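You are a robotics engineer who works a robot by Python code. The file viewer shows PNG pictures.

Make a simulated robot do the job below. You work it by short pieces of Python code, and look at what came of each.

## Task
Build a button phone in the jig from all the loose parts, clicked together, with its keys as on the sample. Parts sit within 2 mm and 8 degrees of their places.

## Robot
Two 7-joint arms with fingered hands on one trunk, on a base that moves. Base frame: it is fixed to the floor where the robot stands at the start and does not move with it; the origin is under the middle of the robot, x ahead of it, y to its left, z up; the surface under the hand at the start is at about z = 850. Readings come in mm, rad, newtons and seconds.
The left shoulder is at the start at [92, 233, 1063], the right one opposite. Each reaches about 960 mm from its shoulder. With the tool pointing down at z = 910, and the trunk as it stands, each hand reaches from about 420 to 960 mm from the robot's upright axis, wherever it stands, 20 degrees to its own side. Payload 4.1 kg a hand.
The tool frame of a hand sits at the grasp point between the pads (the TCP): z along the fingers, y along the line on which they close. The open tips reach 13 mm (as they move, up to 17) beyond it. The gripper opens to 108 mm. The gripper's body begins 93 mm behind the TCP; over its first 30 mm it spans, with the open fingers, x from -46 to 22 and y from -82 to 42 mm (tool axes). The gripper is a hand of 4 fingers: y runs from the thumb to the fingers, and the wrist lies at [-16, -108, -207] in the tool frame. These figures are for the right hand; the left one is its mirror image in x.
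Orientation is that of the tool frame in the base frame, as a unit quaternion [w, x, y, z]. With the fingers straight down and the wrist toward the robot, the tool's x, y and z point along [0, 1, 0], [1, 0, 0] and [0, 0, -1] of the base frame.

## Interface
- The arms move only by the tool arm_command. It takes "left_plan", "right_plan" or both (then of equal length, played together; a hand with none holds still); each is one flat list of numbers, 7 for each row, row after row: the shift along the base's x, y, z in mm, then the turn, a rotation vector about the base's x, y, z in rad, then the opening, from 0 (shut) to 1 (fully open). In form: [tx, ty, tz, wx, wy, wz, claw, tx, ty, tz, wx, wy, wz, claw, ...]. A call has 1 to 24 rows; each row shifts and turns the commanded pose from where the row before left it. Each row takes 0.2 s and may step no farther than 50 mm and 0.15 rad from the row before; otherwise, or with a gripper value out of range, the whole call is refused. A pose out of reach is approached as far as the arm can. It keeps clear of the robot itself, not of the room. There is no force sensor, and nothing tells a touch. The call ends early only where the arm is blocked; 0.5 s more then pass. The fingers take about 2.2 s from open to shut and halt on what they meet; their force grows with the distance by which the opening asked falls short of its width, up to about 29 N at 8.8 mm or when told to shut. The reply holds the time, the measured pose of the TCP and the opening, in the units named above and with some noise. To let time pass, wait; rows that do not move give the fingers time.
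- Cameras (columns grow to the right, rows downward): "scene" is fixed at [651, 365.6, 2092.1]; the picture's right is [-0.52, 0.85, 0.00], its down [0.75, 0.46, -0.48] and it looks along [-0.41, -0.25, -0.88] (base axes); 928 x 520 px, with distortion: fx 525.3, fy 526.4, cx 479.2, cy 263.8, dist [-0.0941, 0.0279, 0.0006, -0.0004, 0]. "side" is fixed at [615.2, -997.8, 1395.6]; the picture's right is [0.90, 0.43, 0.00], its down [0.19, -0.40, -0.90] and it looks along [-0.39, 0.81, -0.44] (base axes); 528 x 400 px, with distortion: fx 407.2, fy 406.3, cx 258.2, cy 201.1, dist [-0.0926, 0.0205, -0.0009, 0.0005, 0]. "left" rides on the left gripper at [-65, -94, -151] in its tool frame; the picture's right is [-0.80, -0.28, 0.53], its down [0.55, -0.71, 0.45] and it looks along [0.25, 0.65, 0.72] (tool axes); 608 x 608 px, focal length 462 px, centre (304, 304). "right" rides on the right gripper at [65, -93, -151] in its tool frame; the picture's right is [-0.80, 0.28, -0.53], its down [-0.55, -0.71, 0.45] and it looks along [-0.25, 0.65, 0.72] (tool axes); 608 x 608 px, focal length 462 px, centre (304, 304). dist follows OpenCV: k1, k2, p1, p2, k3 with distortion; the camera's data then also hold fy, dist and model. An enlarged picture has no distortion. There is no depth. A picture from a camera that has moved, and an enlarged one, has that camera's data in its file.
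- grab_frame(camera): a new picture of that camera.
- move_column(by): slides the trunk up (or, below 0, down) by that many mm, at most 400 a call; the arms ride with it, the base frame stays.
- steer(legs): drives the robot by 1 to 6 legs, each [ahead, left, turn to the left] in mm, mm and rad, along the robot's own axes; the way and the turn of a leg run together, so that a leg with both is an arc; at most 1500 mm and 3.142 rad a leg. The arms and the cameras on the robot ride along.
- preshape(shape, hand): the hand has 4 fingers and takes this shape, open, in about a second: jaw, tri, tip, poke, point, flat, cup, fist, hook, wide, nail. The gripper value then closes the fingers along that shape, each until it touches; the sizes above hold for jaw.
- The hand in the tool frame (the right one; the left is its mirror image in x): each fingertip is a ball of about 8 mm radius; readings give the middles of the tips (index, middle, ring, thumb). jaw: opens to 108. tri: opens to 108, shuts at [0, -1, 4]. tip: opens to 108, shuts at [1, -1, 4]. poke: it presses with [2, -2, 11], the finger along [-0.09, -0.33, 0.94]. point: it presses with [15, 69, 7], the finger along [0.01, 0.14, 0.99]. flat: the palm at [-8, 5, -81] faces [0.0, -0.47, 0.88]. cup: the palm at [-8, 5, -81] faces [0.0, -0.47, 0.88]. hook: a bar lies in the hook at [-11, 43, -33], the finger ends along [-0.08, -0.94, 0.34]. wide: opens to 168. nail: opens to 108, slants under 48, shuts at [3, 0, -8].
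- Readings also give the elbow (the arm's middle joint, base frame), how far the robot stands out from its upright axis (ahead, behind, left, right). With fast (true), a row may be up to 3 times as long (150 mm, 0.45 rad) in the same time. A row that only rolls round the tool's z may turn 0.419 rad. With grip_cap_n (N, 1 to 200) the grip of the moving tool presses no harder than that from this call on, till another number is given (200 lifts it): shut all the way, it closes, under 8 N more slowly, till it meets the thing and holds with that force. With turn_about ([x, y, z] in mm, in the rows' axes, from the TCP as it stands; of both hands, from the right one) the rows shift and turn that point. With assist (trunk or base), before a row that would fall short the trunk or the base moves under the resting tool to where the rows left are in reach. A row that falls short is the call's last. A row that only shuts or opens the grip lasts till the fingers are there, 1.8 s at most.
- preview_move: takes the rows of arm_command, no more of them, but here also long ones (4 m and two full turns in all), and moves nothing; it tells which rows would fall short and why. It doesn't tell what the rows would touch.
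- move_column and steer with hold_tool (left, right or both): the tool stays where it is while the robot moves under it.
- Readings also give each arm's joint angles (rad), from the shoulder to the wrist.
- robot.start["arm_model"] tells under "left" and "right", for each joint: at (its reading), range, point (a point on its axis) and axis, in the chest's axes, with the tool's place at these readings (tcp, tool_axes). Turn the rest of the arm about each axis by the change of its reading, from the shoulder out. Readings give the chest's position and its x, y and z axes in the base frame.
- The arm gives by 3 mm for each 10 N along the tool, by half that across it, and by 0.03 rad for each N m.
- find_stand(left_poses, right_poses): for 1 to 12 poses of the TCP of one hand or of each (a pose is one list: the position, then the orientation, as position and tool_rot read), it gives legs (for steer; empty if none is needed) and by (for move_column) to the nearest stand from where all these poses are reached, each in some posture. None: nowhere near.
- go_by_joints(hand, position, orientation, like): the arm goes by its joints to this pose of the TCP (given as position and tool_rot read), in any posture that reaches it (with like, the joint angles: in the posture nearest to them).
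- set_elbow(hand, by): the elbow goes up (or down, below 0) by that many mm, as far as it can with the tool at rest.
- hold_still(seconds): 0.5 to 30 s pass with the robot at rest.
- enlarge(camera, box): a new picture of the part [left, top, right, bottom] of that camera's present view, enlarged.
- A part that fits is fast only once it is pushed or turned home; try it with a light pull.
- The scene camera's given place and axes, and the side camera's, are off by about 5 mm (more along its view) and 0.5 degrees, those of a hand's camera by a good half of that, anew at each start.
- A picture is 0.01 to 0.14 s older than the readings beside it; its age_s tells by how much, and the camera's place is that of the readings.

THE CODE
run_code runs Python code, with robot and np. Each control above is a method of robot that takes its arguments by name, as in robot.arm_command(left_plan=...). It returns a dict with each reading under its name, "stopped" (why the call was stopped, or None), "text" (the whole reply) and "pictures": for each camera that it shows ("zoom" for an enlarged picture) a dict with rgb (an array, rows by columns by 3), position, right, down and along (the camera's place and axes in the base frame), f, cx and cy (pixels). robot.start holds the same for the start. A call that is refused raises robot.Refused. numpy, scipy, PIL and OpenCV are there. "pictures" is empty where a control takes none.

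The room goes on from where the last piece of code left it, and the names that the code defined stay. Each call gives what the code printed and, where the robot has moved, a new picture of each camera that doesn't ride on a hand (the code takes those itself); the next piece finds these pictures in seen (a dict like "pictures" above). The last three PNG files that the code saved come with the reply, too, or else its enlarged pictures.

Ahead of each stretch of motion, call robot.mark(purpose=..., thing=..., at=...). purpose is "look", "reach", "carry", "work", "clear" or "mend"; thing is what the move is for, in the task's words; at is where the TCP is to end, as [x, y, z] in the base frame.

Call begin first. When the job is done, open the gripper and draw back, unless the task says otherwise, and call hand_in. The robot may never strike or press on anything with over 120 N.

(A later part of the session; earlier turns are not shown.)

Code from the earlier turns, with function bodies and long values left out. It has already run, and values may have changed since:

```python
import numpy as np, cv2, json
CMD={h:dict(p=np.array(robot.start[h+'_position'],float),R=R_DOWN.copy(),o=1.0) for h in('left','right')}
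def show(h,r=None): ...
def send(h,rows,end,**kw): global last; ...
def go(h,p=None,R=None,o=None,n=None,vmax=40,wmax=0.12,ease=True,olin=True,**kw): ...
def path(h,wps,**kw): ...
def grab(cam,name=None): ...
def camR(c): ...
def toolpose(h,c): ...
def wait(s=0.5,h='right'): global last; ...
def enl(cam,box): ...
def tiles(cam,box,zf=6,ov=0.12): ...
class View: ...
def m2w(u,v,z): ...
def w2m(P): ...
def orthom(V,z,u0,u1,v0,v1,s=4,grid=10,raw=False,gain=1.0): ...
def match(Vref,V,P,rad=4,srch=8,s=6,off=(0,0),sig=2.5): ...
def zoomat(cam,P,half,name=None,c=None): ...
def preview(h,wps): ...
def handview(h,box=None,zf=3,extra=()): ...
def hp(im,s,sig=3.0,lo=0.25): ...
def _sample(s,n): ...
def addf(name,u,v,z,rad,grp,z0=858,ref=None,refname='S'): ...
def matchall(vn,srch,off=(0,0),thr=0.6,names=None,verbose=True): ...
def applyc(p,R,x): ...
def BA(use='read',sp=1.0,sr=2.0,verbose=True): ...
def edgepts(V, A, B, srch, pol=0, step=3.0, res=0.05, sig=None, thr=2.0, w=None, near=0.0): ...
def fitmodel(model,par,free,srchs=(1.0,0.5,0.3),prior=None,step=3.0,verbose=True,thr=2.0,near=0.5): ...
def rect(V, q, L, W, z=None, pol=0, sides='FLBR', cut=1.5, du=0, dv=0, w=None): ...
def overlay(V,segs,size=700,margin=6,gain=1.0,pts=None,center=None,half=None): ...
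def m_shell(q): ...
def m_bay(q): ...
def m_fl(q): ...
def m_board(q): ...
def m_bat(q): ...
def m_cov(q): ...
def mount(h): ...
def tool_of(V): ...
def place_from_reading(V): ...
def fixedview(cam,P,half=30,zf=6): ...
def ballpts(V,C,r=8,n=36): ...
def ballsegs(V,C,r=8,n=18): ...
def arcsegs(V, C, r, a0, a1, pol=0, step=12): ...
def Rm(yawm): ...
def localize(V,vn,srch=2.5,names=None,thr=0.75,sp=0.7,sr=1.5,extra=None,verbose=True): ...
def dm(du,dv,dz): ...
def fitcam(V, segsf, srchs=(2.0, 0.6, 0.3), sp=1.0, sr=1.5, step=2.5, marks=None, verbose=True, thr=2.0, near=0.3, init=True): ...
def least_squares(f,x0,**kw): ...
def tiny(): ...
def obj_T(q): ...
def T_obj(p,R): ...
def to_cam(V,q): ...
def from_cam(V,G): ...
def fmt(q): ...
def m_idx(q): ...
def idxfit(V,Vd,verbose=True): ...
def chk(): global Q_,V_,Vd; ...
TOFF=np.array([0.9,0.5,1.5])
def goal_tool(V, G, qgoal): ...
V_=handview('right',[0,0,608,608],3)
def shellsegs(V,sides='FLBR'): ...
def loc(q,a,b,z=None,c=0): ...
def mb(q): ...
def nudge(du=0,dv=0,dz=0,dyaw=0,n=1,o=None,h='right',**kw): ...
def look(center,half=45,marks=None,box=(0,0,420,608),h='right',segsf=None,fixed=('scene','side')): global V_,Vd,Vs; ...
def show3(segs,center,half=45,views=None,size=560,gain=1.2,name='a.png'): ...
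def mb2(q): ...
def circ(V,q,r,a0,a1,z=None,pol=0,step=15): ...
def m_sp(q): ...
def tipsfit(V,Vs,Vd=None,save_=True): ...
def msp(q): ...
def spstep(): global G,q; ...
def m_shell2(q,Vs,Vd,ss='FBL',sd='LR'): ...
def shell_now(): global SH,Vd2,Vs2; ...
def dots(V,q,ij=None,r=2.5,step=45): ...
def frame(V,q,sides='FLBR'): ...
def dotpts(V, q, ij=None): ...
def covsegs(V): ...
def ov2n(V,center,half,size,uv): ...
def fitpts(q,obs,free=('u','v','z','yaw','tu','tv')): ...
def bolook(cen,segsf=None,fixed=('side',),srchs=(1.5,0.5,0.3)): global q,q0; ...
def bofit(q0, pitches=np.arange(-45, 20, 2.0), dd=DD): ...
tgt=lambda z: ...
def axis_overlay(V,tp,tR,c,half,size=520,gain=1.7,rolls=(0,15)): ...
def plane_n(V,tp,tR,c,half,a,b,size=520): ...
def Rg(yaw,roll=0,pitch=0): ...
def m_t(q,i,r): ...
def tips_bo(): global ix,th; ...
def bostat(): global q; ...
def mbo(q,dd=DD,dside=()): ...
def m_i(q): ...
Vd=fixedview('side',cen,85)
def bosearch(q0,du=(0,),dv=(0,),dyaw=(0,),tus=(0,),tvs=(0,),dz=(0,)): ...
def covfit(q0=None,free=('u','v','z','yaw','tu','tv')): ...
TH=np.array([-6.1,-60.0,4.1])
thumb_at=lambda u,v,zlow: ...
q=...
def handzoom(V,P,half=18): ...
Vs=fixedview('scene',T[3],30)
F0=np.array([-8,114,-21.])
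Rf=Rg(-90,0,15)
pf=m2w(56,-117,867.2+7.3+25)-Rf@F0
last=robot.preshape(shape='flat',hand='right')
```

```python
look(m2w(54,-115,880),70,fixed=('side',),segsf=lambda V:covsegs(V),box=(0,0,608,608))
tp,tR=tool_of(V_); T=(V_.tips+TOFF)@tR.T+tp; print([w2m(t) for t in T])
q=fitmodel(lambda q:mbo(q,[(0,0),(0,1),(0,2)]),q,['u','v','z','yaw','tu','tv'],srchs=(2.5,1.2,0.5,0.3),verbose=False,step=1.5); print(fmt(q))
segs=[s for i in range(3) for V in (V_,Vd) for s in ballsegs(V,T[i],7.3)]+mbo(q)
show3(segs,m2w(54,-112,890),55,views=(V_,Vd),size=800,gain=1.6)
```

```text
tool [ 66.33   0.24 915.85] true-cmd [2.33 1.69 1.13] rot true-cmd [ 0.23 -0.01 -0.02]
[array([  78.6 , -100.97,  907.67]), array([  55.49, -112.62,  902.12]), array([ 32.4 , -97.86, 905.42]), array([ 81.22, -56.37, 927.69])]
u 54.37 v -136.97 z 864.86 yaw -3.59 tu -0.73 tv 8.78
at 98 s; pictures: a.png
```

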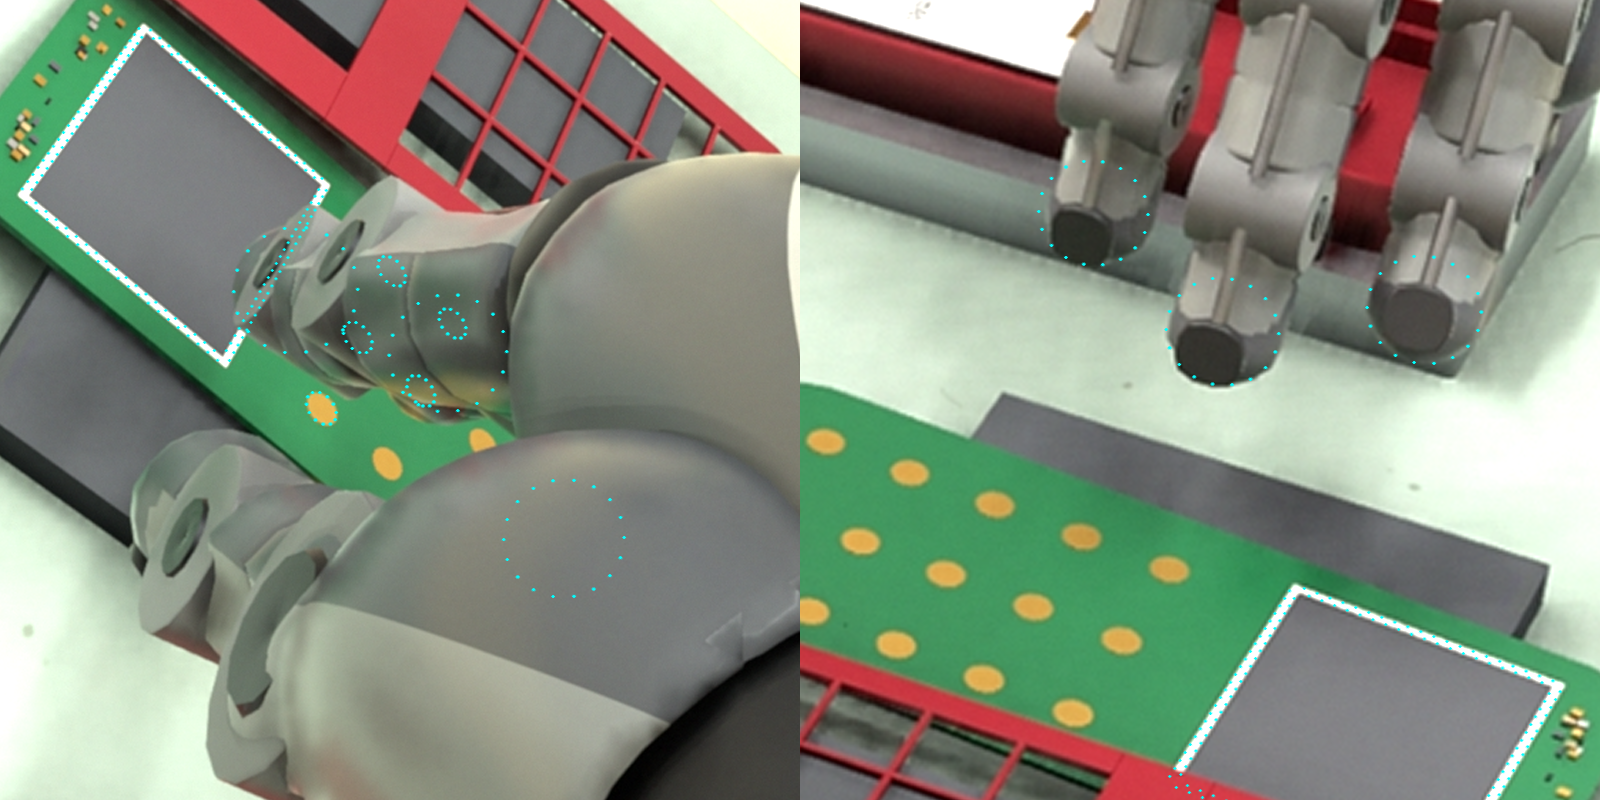

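```python
p0=CMD['right']['p'].copy()
robot.mark(purpose='mend',thing='board',at=[float(x) for x in p0+dm(0,9,-30)])
path('right',[dict(p=p0+dm(0,-6,-25),n=3),dict(p=p0+dm(0,-5,-28.5),n=1,ease=False),dict(p=p0+dm(0,-2,-30),n=1,ease=False),dict(p=p0+dm(0,9,-30),n=3,ease=False)])
def flatstat(rng=np.arange(-1,20,1)):
    global q,T
    look(m2w(54,-115,875),70,fixed=('side',),segsf=lambda V:covsegs(V),box=(0,0,608,608))
    tp,tR=tool_of(V_); T=(V_.tips+TOFF)@tR.T+tp; print([w2m(t) for t in T])
    q=bosearch(dict(q,z=867.2,tu=0,tv=0),du=np.arange(-3,3.1,1),dv=rng,dyaw=np.arange(-4,4.1,1),tvs=(0,4,8),dz=(0,-1,-2.3)); print(fmt(q))
    q=fitmodel(lambda q:mbo(q,[(0,0),(0,1),(0,2)]),q,['u','v','z','yaw','tu','tv'],srchs=(1.2,0.5,0.3),verbose=False,step=1.5); print(fmt(q))
    segs=[s for i in range(3) for V in (V_,Vd) for s in ballsegs(V,T[i],7.3)]+mbo(q)
    show3(segs,m2w(54,-120,875),65,views=(V_,Vd),size=800,gain=1.6)
flatstat()
```

```text
right t 100.2 pos [588.3 -75.4 884.6] cmd-meas [2.18 0.08 0.12] rot err(deg) [-0.22 -0.15 -0.06] open 0.0 tips [12.5, 101.5, -22.6] [13.9, 53.4, -30.7] stopped None
tool [ 63.6    8.62 885.29] true-cmd [-0.4   1.07  0.57] rot true-cmd [0.23 0.07 0.  ]
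[array([ 76.99, -95.34, 878.86]), array([  52.48, -107.39,  873.66]), array([ 29.19, -99.37, 880.02]), array([ 78.42, -51.05, 899.29])]
u 54.37 v -136.97 z 867.20 yaw -3.59 tu 0.00 tv 0.00
u 54.32 v -136.93 z 867.14 yaw -3.73 tu -0.33 tv 0.26
at 100 s; pictures: scene, side, a.png
```

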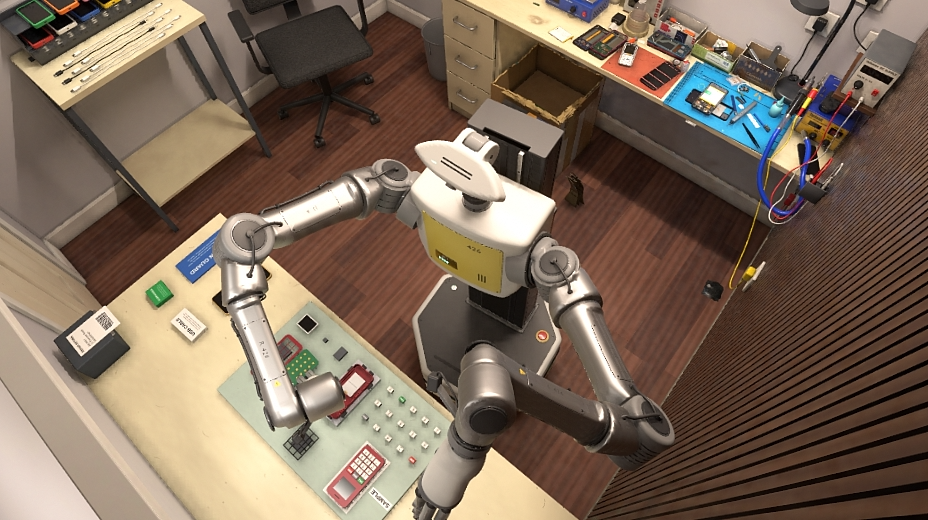

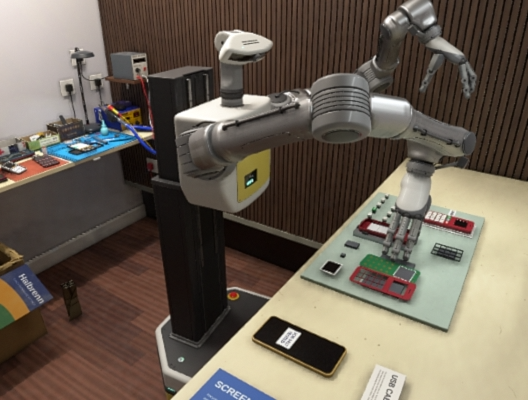

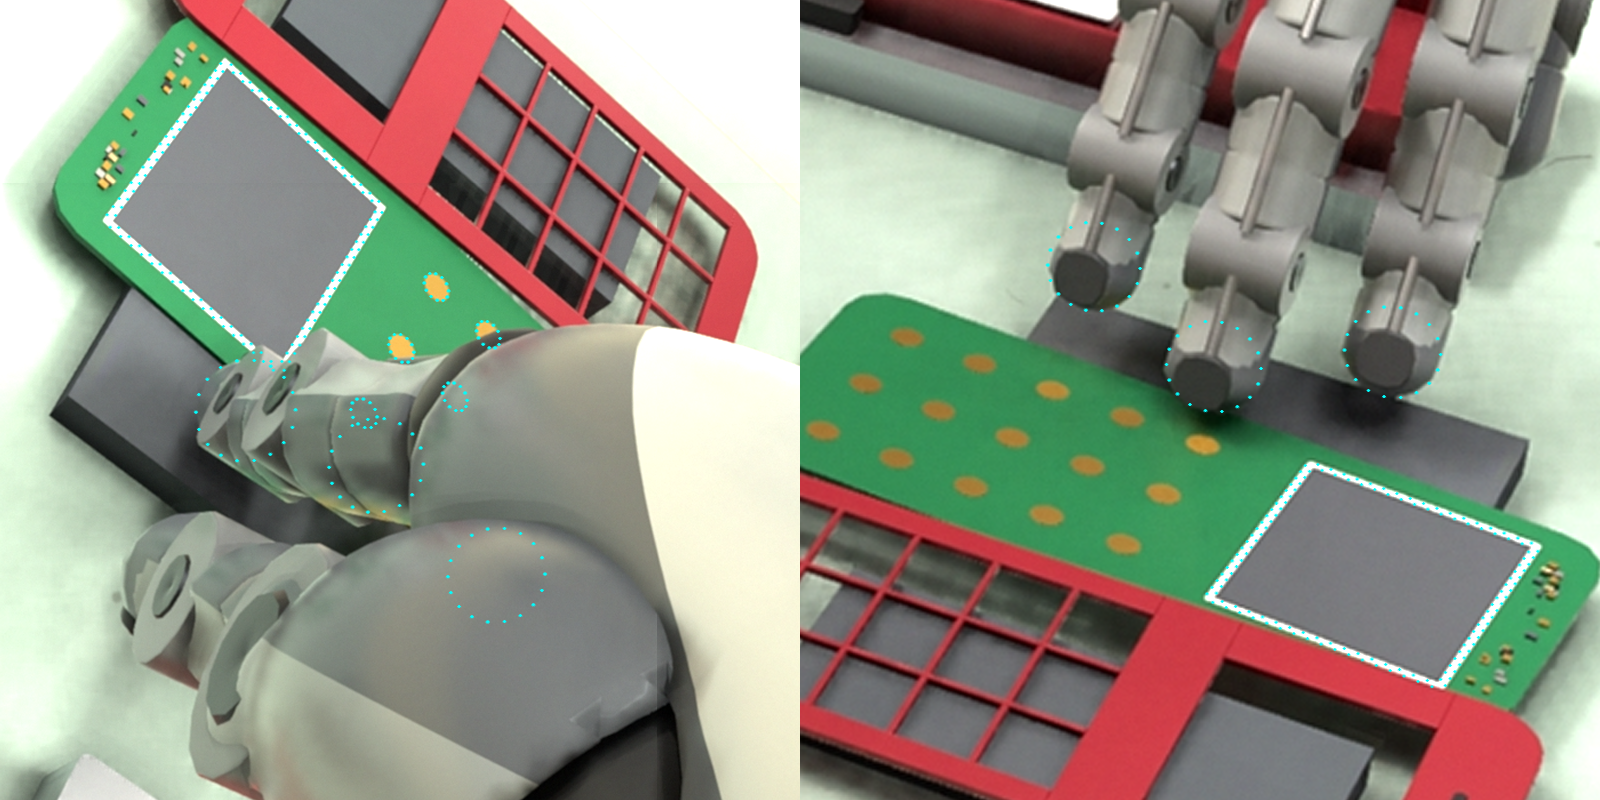

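```python
p0=CMD['right']['p'].copy()
robot.mark(purpose='mend',thing='board',at=[float(x) for x in p0+dm(1,-2,-4.5)])
path('right',[dict(p=p0+dm(1,-9.5,0.3),n=2),dict(p=p0+dm(1,-9.5,-4.5),n=2),dict(p=p0+dm(1,-2,-4.5),n=3,ease=False)])
flatstat(np.arange(-3,10,1)); print(V_.tips)
```

```text
right t 102.0 pos [591.6 -78.4 879.7] cmd-meas [-0.42  0.96  0.52] rot err(deg) [ 0.36 -0.1   0.07] open 0.0 tips [12.5, 101.5, -22.6] [13.9, 53.4, -30.7] stopped None
tool [ 65.4    4.45 880.55] true-cmd [ 0.4  -1.1   0.33] rot true-cmd [-0.33  0.16 -0.07]
[array([ 78.66, -99.59, 875.14]), array([  54.03, -114.18,  872.6 ]), array([  30.86, -103.54,  876.35]), array([ 80.15, -55.1 , 895.14])]
u 54.32 v -136.93 z 867.20 yaw -3.73 tu 0.00 tv 0.00
u 54.41 v -137.07 z 867.07 yaw -3.70 tu -0.18 tv -0.02
[[ 12.5 101.5 -22.6]
 [-12.1 116.3 -23.8]
 [-35.3 105.1 -24.7]
 [ 13.9  53.4 -30.7]]
at 102 s; pictures: scene, side, a.png
```

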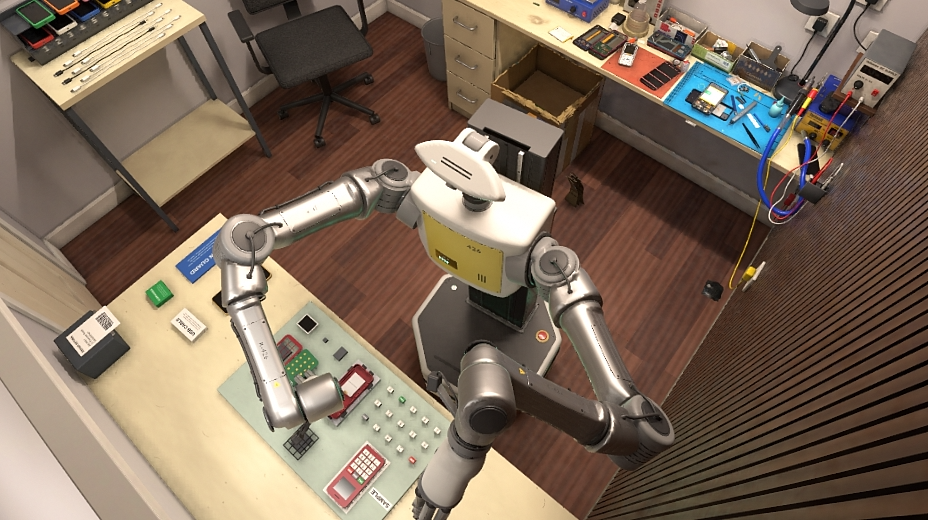

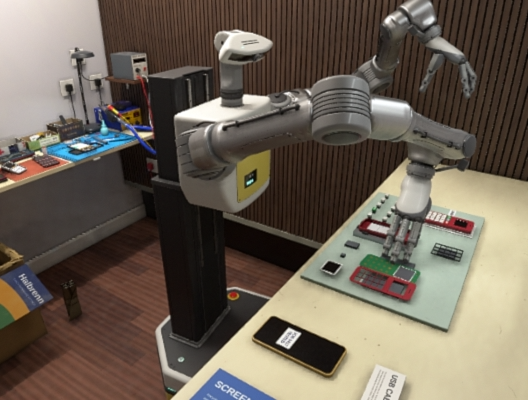

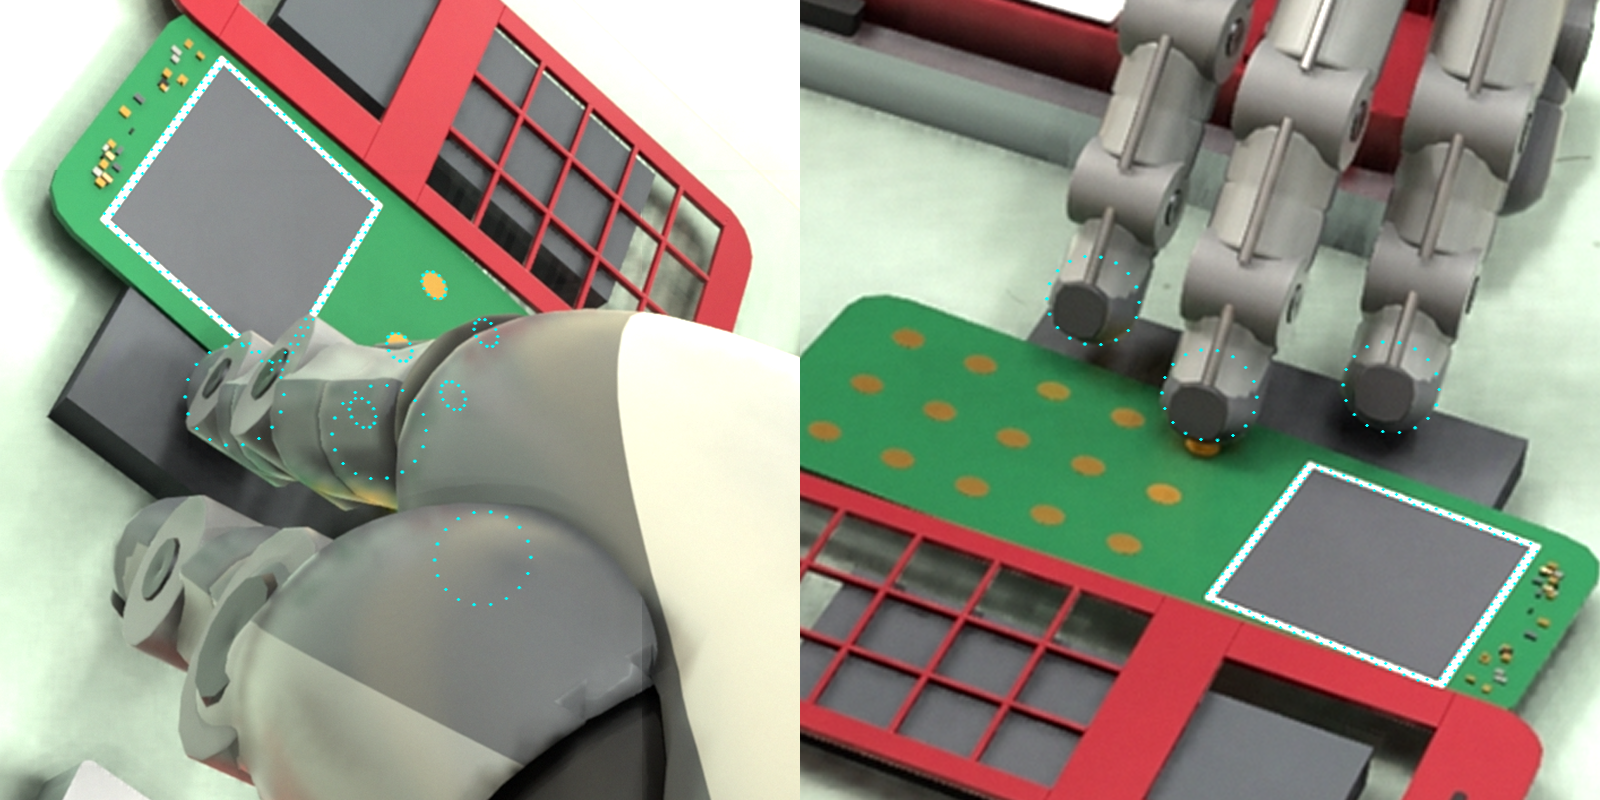

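```python
p0=CMD['right']['p'].copy()
robot.mark(purpose='mend',thing='board',at=[float(x) for x in p0+dm(0,4,0)])
path('right',[dict(p=p0+dm(0,4,0),n=2,ease=False)])
flatstat(np.arange(-3,10,1)); print(V_.tips)
```

```text
right t 102.9 pos [592.5 -75.  880.1] cmd-meas [-0.74  1.51  0.12] rot err(deg) [ 0.7  -0.23  0.05] open 0.0 tips [12.5, 101.5, -22.6] [13.9, 53.4, -30.7] stopped None
tool [ 66.25   8.5  880.56] true-cmd [ 1.25 -1.05  0.34] rot true-cmd [-0.64  0.22 -0.1 ]
[array([ 79.46, -95.57, 875.72]), array([  54.93, -109.94,  871.99]), array([ 31.66, -99.5 , 876.97]), array([ 80.98, -50.98, 895.47])]
u 54.41 v -137.07 z 867.20 yaw -3.70 tu 0.00 tv 0.00
u 54.46 v -136.83 z 867.15 yaw -3.72 tu -0.19 tv -0.19
[[ 12.5 101.5 -22.6]
 [-12.  116.4 -22.5]
 [-35.3 105.1 -24.7]
 [ 13.9  53.4 -30.7]]
at 103 s; pictures: scene, side, a.png
```

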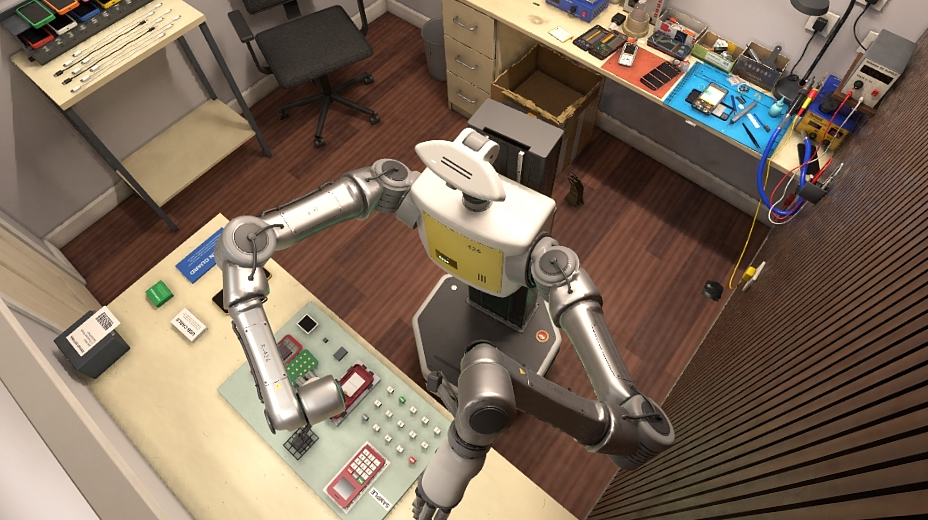

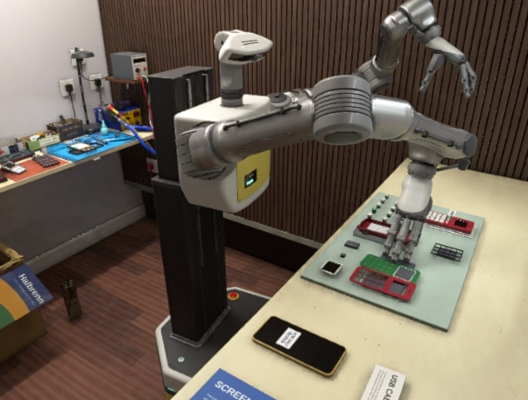

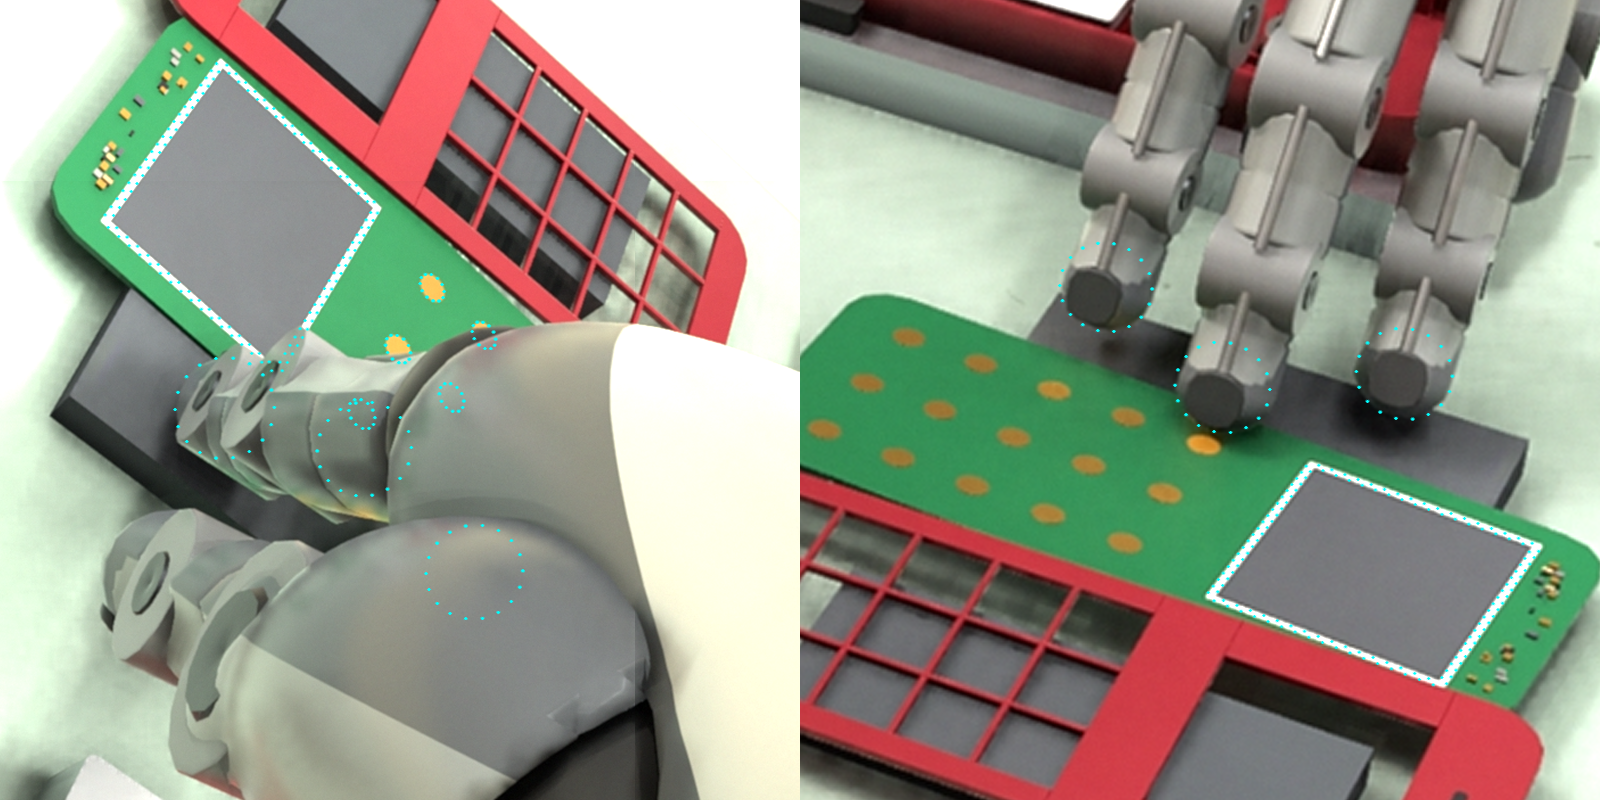

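```python
p0=CMD['right']['p'].copy()
Rw=Rg(-3.7,0,0); pw=m2w(55.7,-108.3,900)
preview('right',[(p0+dm(0,0,30),Rf),(pw,Rw),(pw+dm(0,33,-32),Rw)])
robot.mark(purpose='mend',thing='board',at=[float(x) for x in pw])
path('right',[dict(p=p0+dm(0,0,9),n=2,ease=False),dict(p=p0+dm(0,-5,35),n=1,ease=False),dict(p=pw,R=Rw,n=14)])
last=robot.preshape(shape='wide',hand='right'); CMD['right']['o']=1.0
print(last['right_fingertips'],last['right_opening'])
look(m2w(54,-115,880),100,segsf=lambda V:covsegs(V),box=(0,0,608,608))
tp,tR=tool_of(V_); T=(V_.tips+TOFF)@tR.T+tp; print([w2m(t) for t in T])
q=fitmodel(lambda q:mbo(q,[(0,0),(0,1),(0,2)]),dict(q,u=54.4,v=-137,z=864.75,yaw=-3.65,tu=-0.5,tv=8.8),['u','v','z','yaw','tu','tv'],srchs=(2.5,1.2,0.5,0.3),verbose=False,step=1.5); print(fmt(q))
segs=[s for i in range(4) for V in (V_,Vd,Vs) for s in ballsegs(V,T[i],7.3 if i<3 else 8.4)]+mbo(q)
show3(segs,m2w(54,-120,890),105,size=660,gain=1.4)
```

```text
right -> every row is in reach
right fingertips at the last pose, as now bent (base frame): [[672.0, -166.0, 889.0], [681.0, -193.0, 890.0], [666.0, -213.0, 892.0], [626.0, -154.0, 897.0]] 

right t 106.8 pos [ 565.6 -188.9  897.4] cmd-meas [-0.19  0.17  2.6 ] rot err(deg) [ 0.    0.   -0.14] open 0.0 tips [12.5, 101.5, -22.6] [13.9, 53.4, -30.7] stopped None
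[[9.1, 91.3, -20.0], [-9.8, 91.6, -19.2], [-28.1, 94.0, -22.4], [-9.5, -86.5, -13.2]] 162.0
tool [  56.3  -108.75  897.01] true-cmd [ 0.6  -0.45 -2.99] rot true-cmd [ 0.1  -0.06 -0.03]
[array([ 148.54, -104.78,  915.6 ]), array([ 147.61, -123.66,  914.76]), array([ 148.81, -142.08,  917.93]), array([ -30.09, -111.76,  908.64])]
u 54.27 v -136.84 z 864.71 yaw -3.65 tu -0.50 tv 8.84
at 108 s; pictures: scene, side, a.png
```

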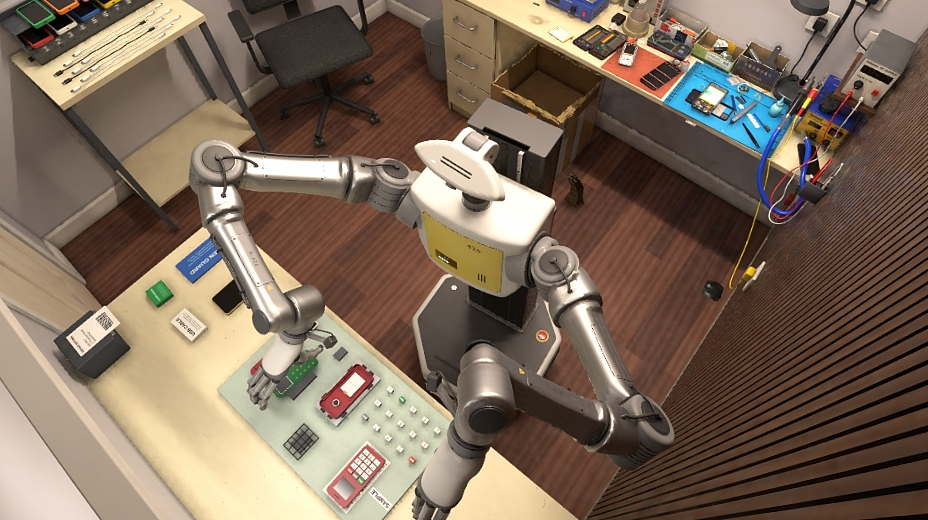

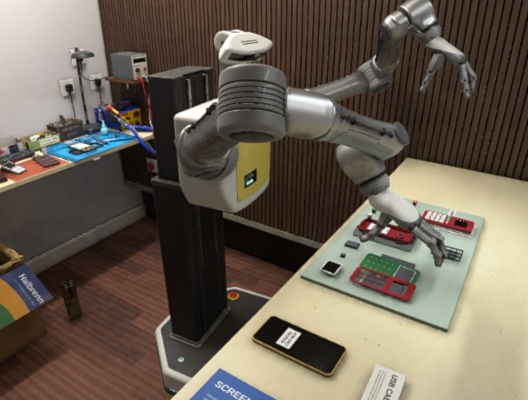

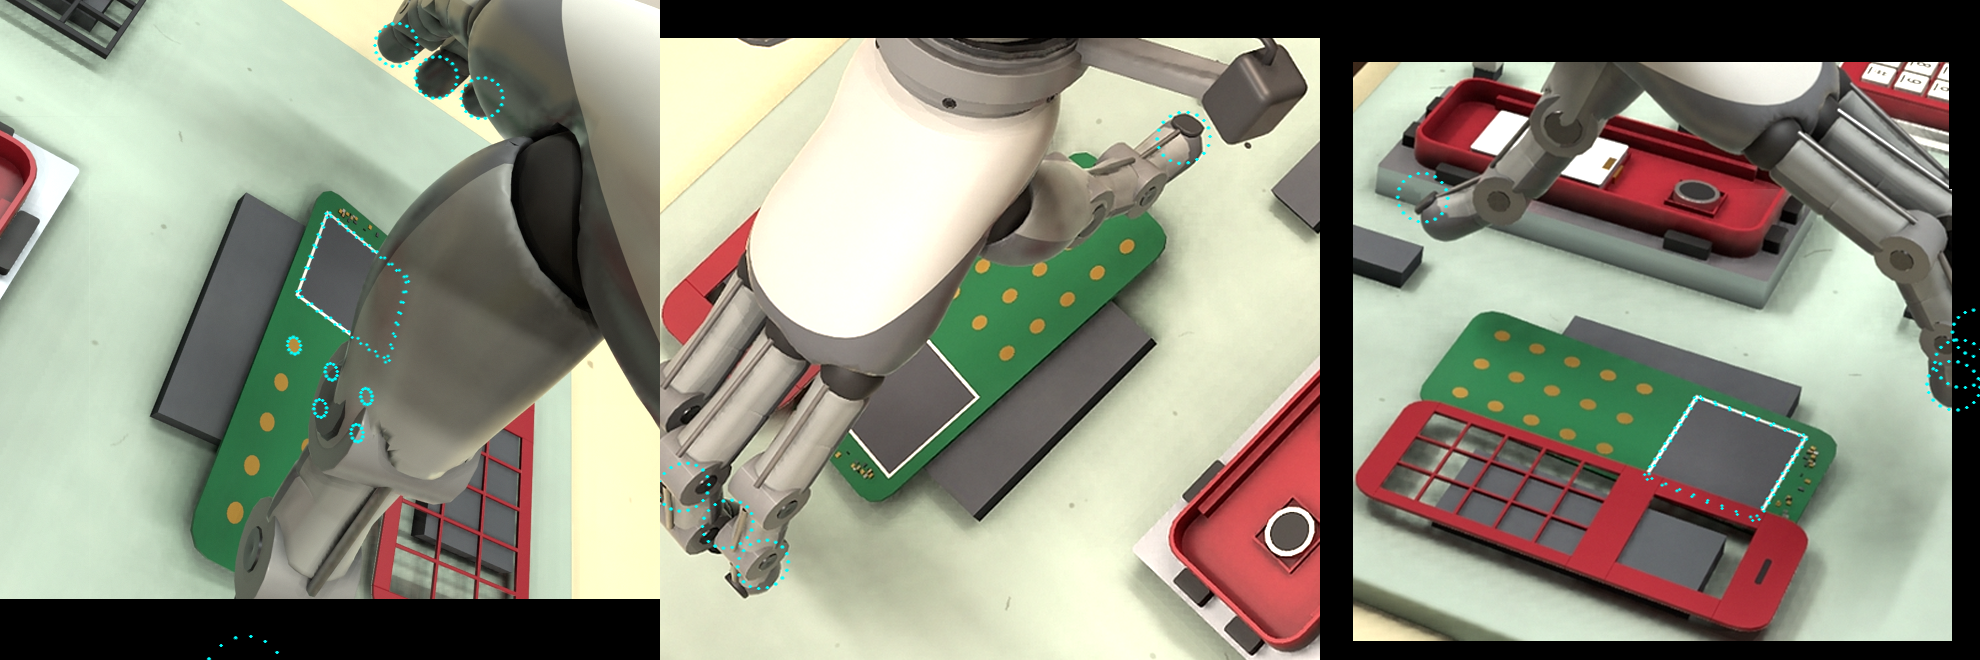

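```python
robot.mark(purpose='mend',thing='board',at=[float(x) for x in m2w(54,-108,879)])
path('right',[dict(p=m2w(54,-108,879),o=136/168,n=5,olin=False),dict(n=1)])
def widestat(half=85):
    global q,T
    look(m2w(54,q['v']+15,870),half+15,segsf=lambda V:[],box=(0,0,608,608))
    tp,tR=tool_of(V_); T=(V_.tips+TOFF)@tR.T+tp; print(V_.tips,V_.open); print([w2m(t) for t in T])
    q=fitmodel(lambda q:mbo(q,[(0,0),(1,0),(2,0),(3,0),(4,0)],[(4,1),(3,1),(2,1),(4,0),(3,0)]),q,['u','v','z','yaw','tu','tv'],srchs=(2.5,1.2,0.5,0.3),verbose=False,step=1.5); print(fmt(q))
    segs=[s for i in range(4) for V in (V_,Vd,Vs) for s in ballsegs(V,T[i],7.3 if i<3 else 8.4)]+mbo(q)
    show3(segs,m2w(54,q['v']+15,870),half,size=660,gain=1.4)
widestat()
```

```text
right t 109.2 pos [ 565.2 -189.5  877.2] cmd-meas [-1.43  1.31  1.8 ] rot err(deg) [ 0.    0.   -0.05] open 135.8 tips [9.4, 75.1, -5.3] [-8.5, -75.0, -5.7] stopped None
tool [  54.75 -109.46  877.  ] true-cmd [ 0.75 -1.46 -2.  ] rot true-cmd [ 0.11 -0.03 -0.05]
[[  9.4  75.1  -5.3]
 [ -9.6  76.3  -3.7]
 [-28.5  75.6  -8.9]
 [ -8.5 -75.   -5.7]] 135.8
[array([ 130.86, -104.14,  880.83]), array([ 130.81, -123.18,  879.19]), array([ 128.87, -142.  ,  884.35]), array([ -20.09, -112.18,  881.17])]
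u 54.30 v -136.86 z 864.79 yaw -3.65 tu -0.58 tv 8.80
at 109 s; pictures: scene, side, a.png
```

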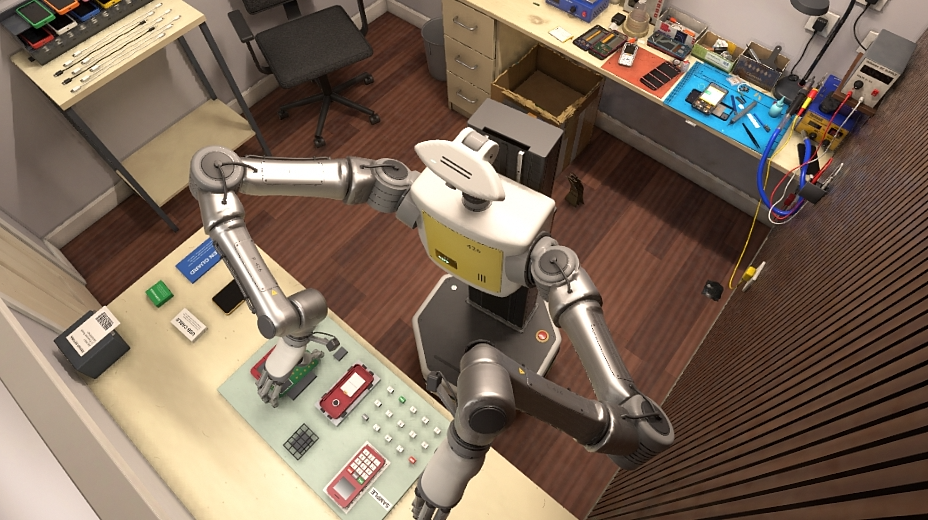

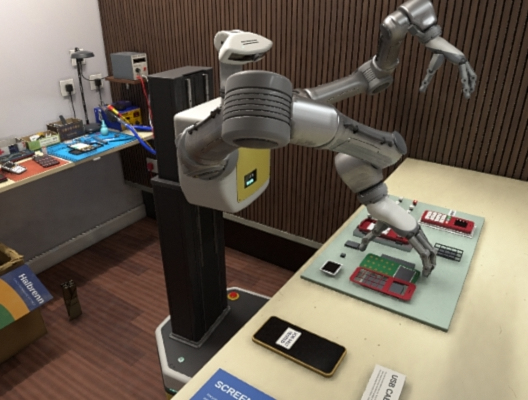

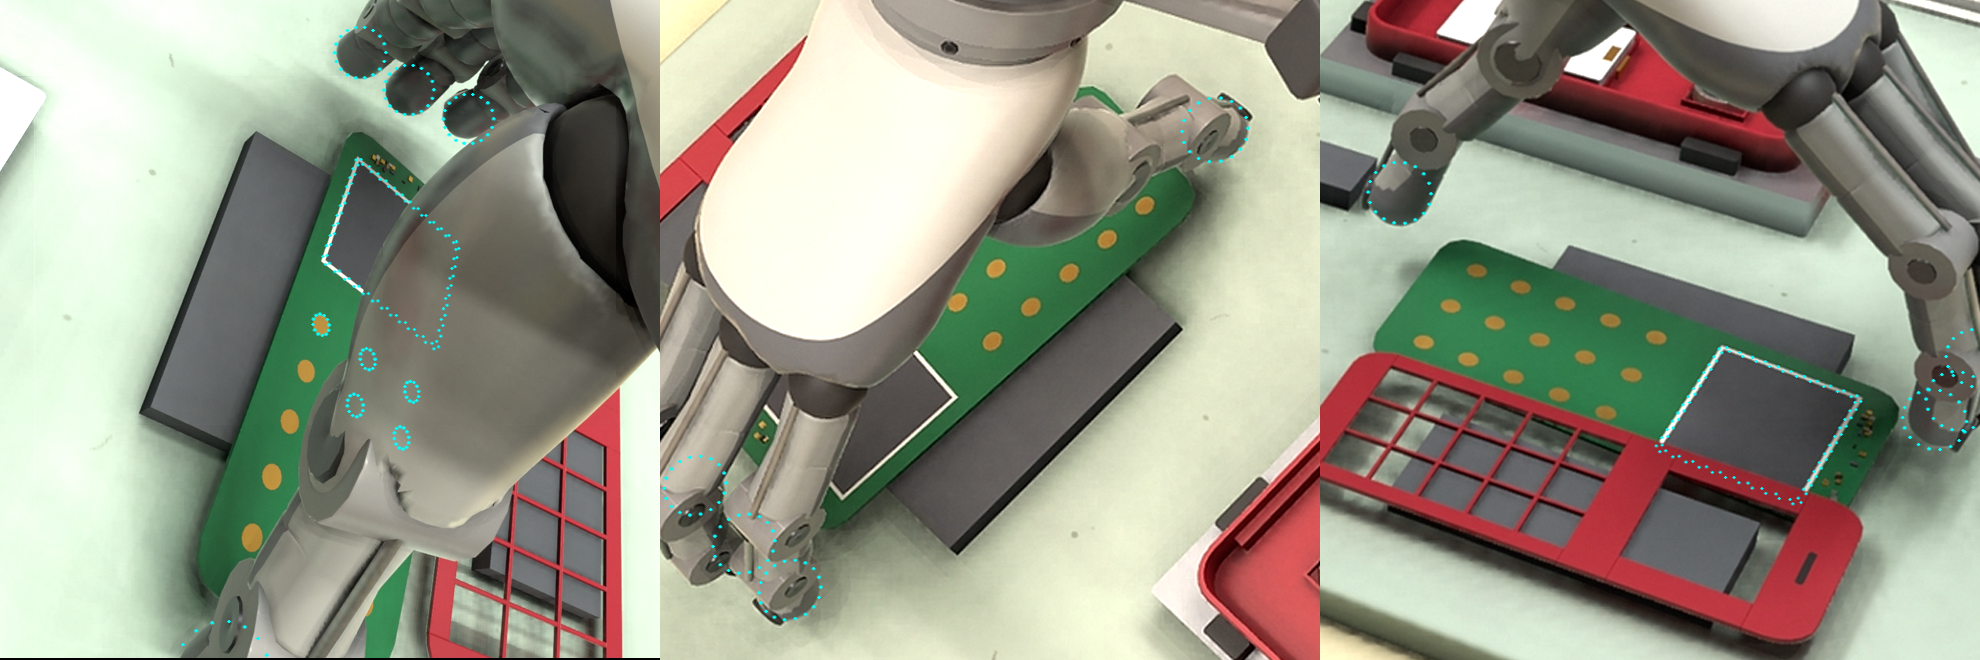

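```python
Rw=Rg(-2.9,0,-0.6); p1=CMD['right']['p']+dm(-0.3,1.0,-9.0)
robot.mark(purpose='mend',thing='board',at=[float(x) for x in p1])
path('right',[dict(p=p1,R=Rw,o=129.5/168,n=4,olin=False),dict(n=1)])
widestat(80)
```

```text
right t 110.5 pos [ 563.8 -188.4  867.9] cmd-meas [-0.18  1.25  2.1 ] rot err(deg) [ 0.11  0.04 -0.07] open 130.9 tips [9.1, 72.0, -3.8] [-8.8, -72.3, -5.0] stopped None
tool [  54.51 -109.02  867.92] true-cmd [ 0.81 -2.02 -2.08] rot true-cmd [-0.   -0.04  0.01]
[[  9.1  72.   -3.8]
 [-10.   73.6  -1.7]
 [-27.1  73.3  -5.6]
 [ -8.8 -72.3  -5. ]] 130.9
[array([ 127.39, -102.69,  871.03]), array([ 128.05, -121.85,  868.95]), array([ 126.85, -138.91,  872.84]), array([ -17.63, -113.28,  870.61])]
u 54.30 v -136.83 z 864.80 yaw -3.69 tu -0.61 tv 8.88
at 111 s; pictures: scene, side, a.png
```

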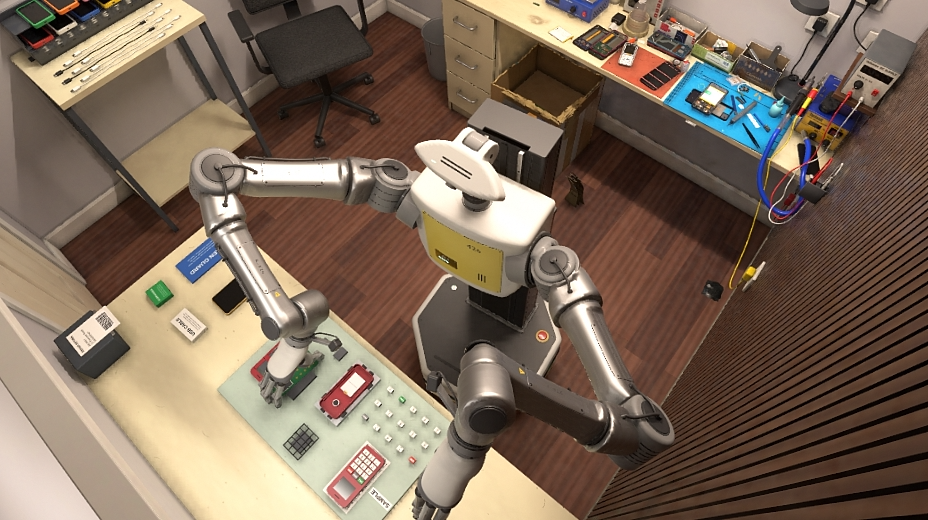

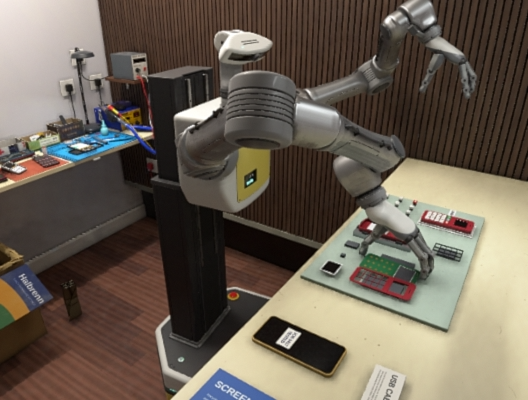

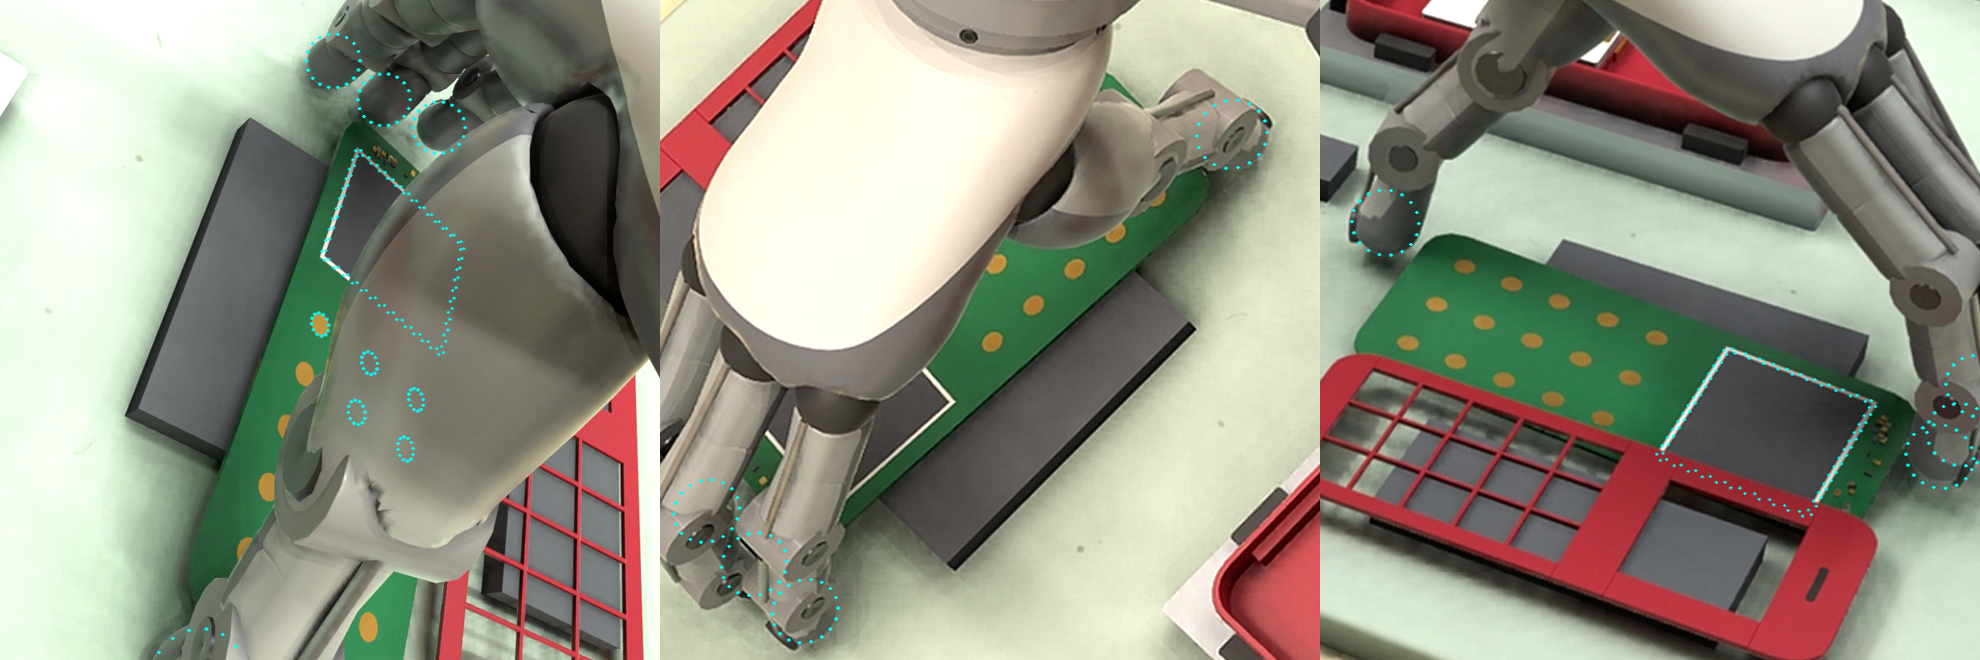

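```python
p1=CMD['right']['p']+dm(0.3,0.8,-0.5)
robot.mark(purpose='mend',thing='board',at=[float(x) for x in p1])
path('right',[dict(p=p1,o=120/168,n=2,olin=False),dict(n=3)],grip_cap_n=3)
widestat(80)
```

```text
right t 112.4 pos [ 563.8 -186.6  868. ] cmd-meas [0.23 0.19 1.5 ] rot err(deg) [ 0.27  0.02 -0.07] open 121.6 tips [9.3, 66.0, -0.6] [-8.1, -64.5, -0.6] stopped None
tool [  54.57 -107.68  868.  ] true-cmd [ 0.57 -1.48 -1.5 ] rot true-cmd [-0.07 -0.1   0.01]
[[  9.3  66.   -0.6]
 [ -9.9  67.2   0.9]
 [-27.3  68.2  -4. ]
 [ -8.1 -64.5  -0.6]] 121.6
[array([ 121.51, -100.85,  867.92]), array([ 121.76, -120.08,  866.45]), array([ 121.82, -137.51,  871.37]), array([  -9.69, -111.64,  866.32])]
u 52.84 v -137.51 z 862.14 yaw -4.17 tu 0.66 tv 12.51
at 112 s; pictures: scene, side, a.png
```

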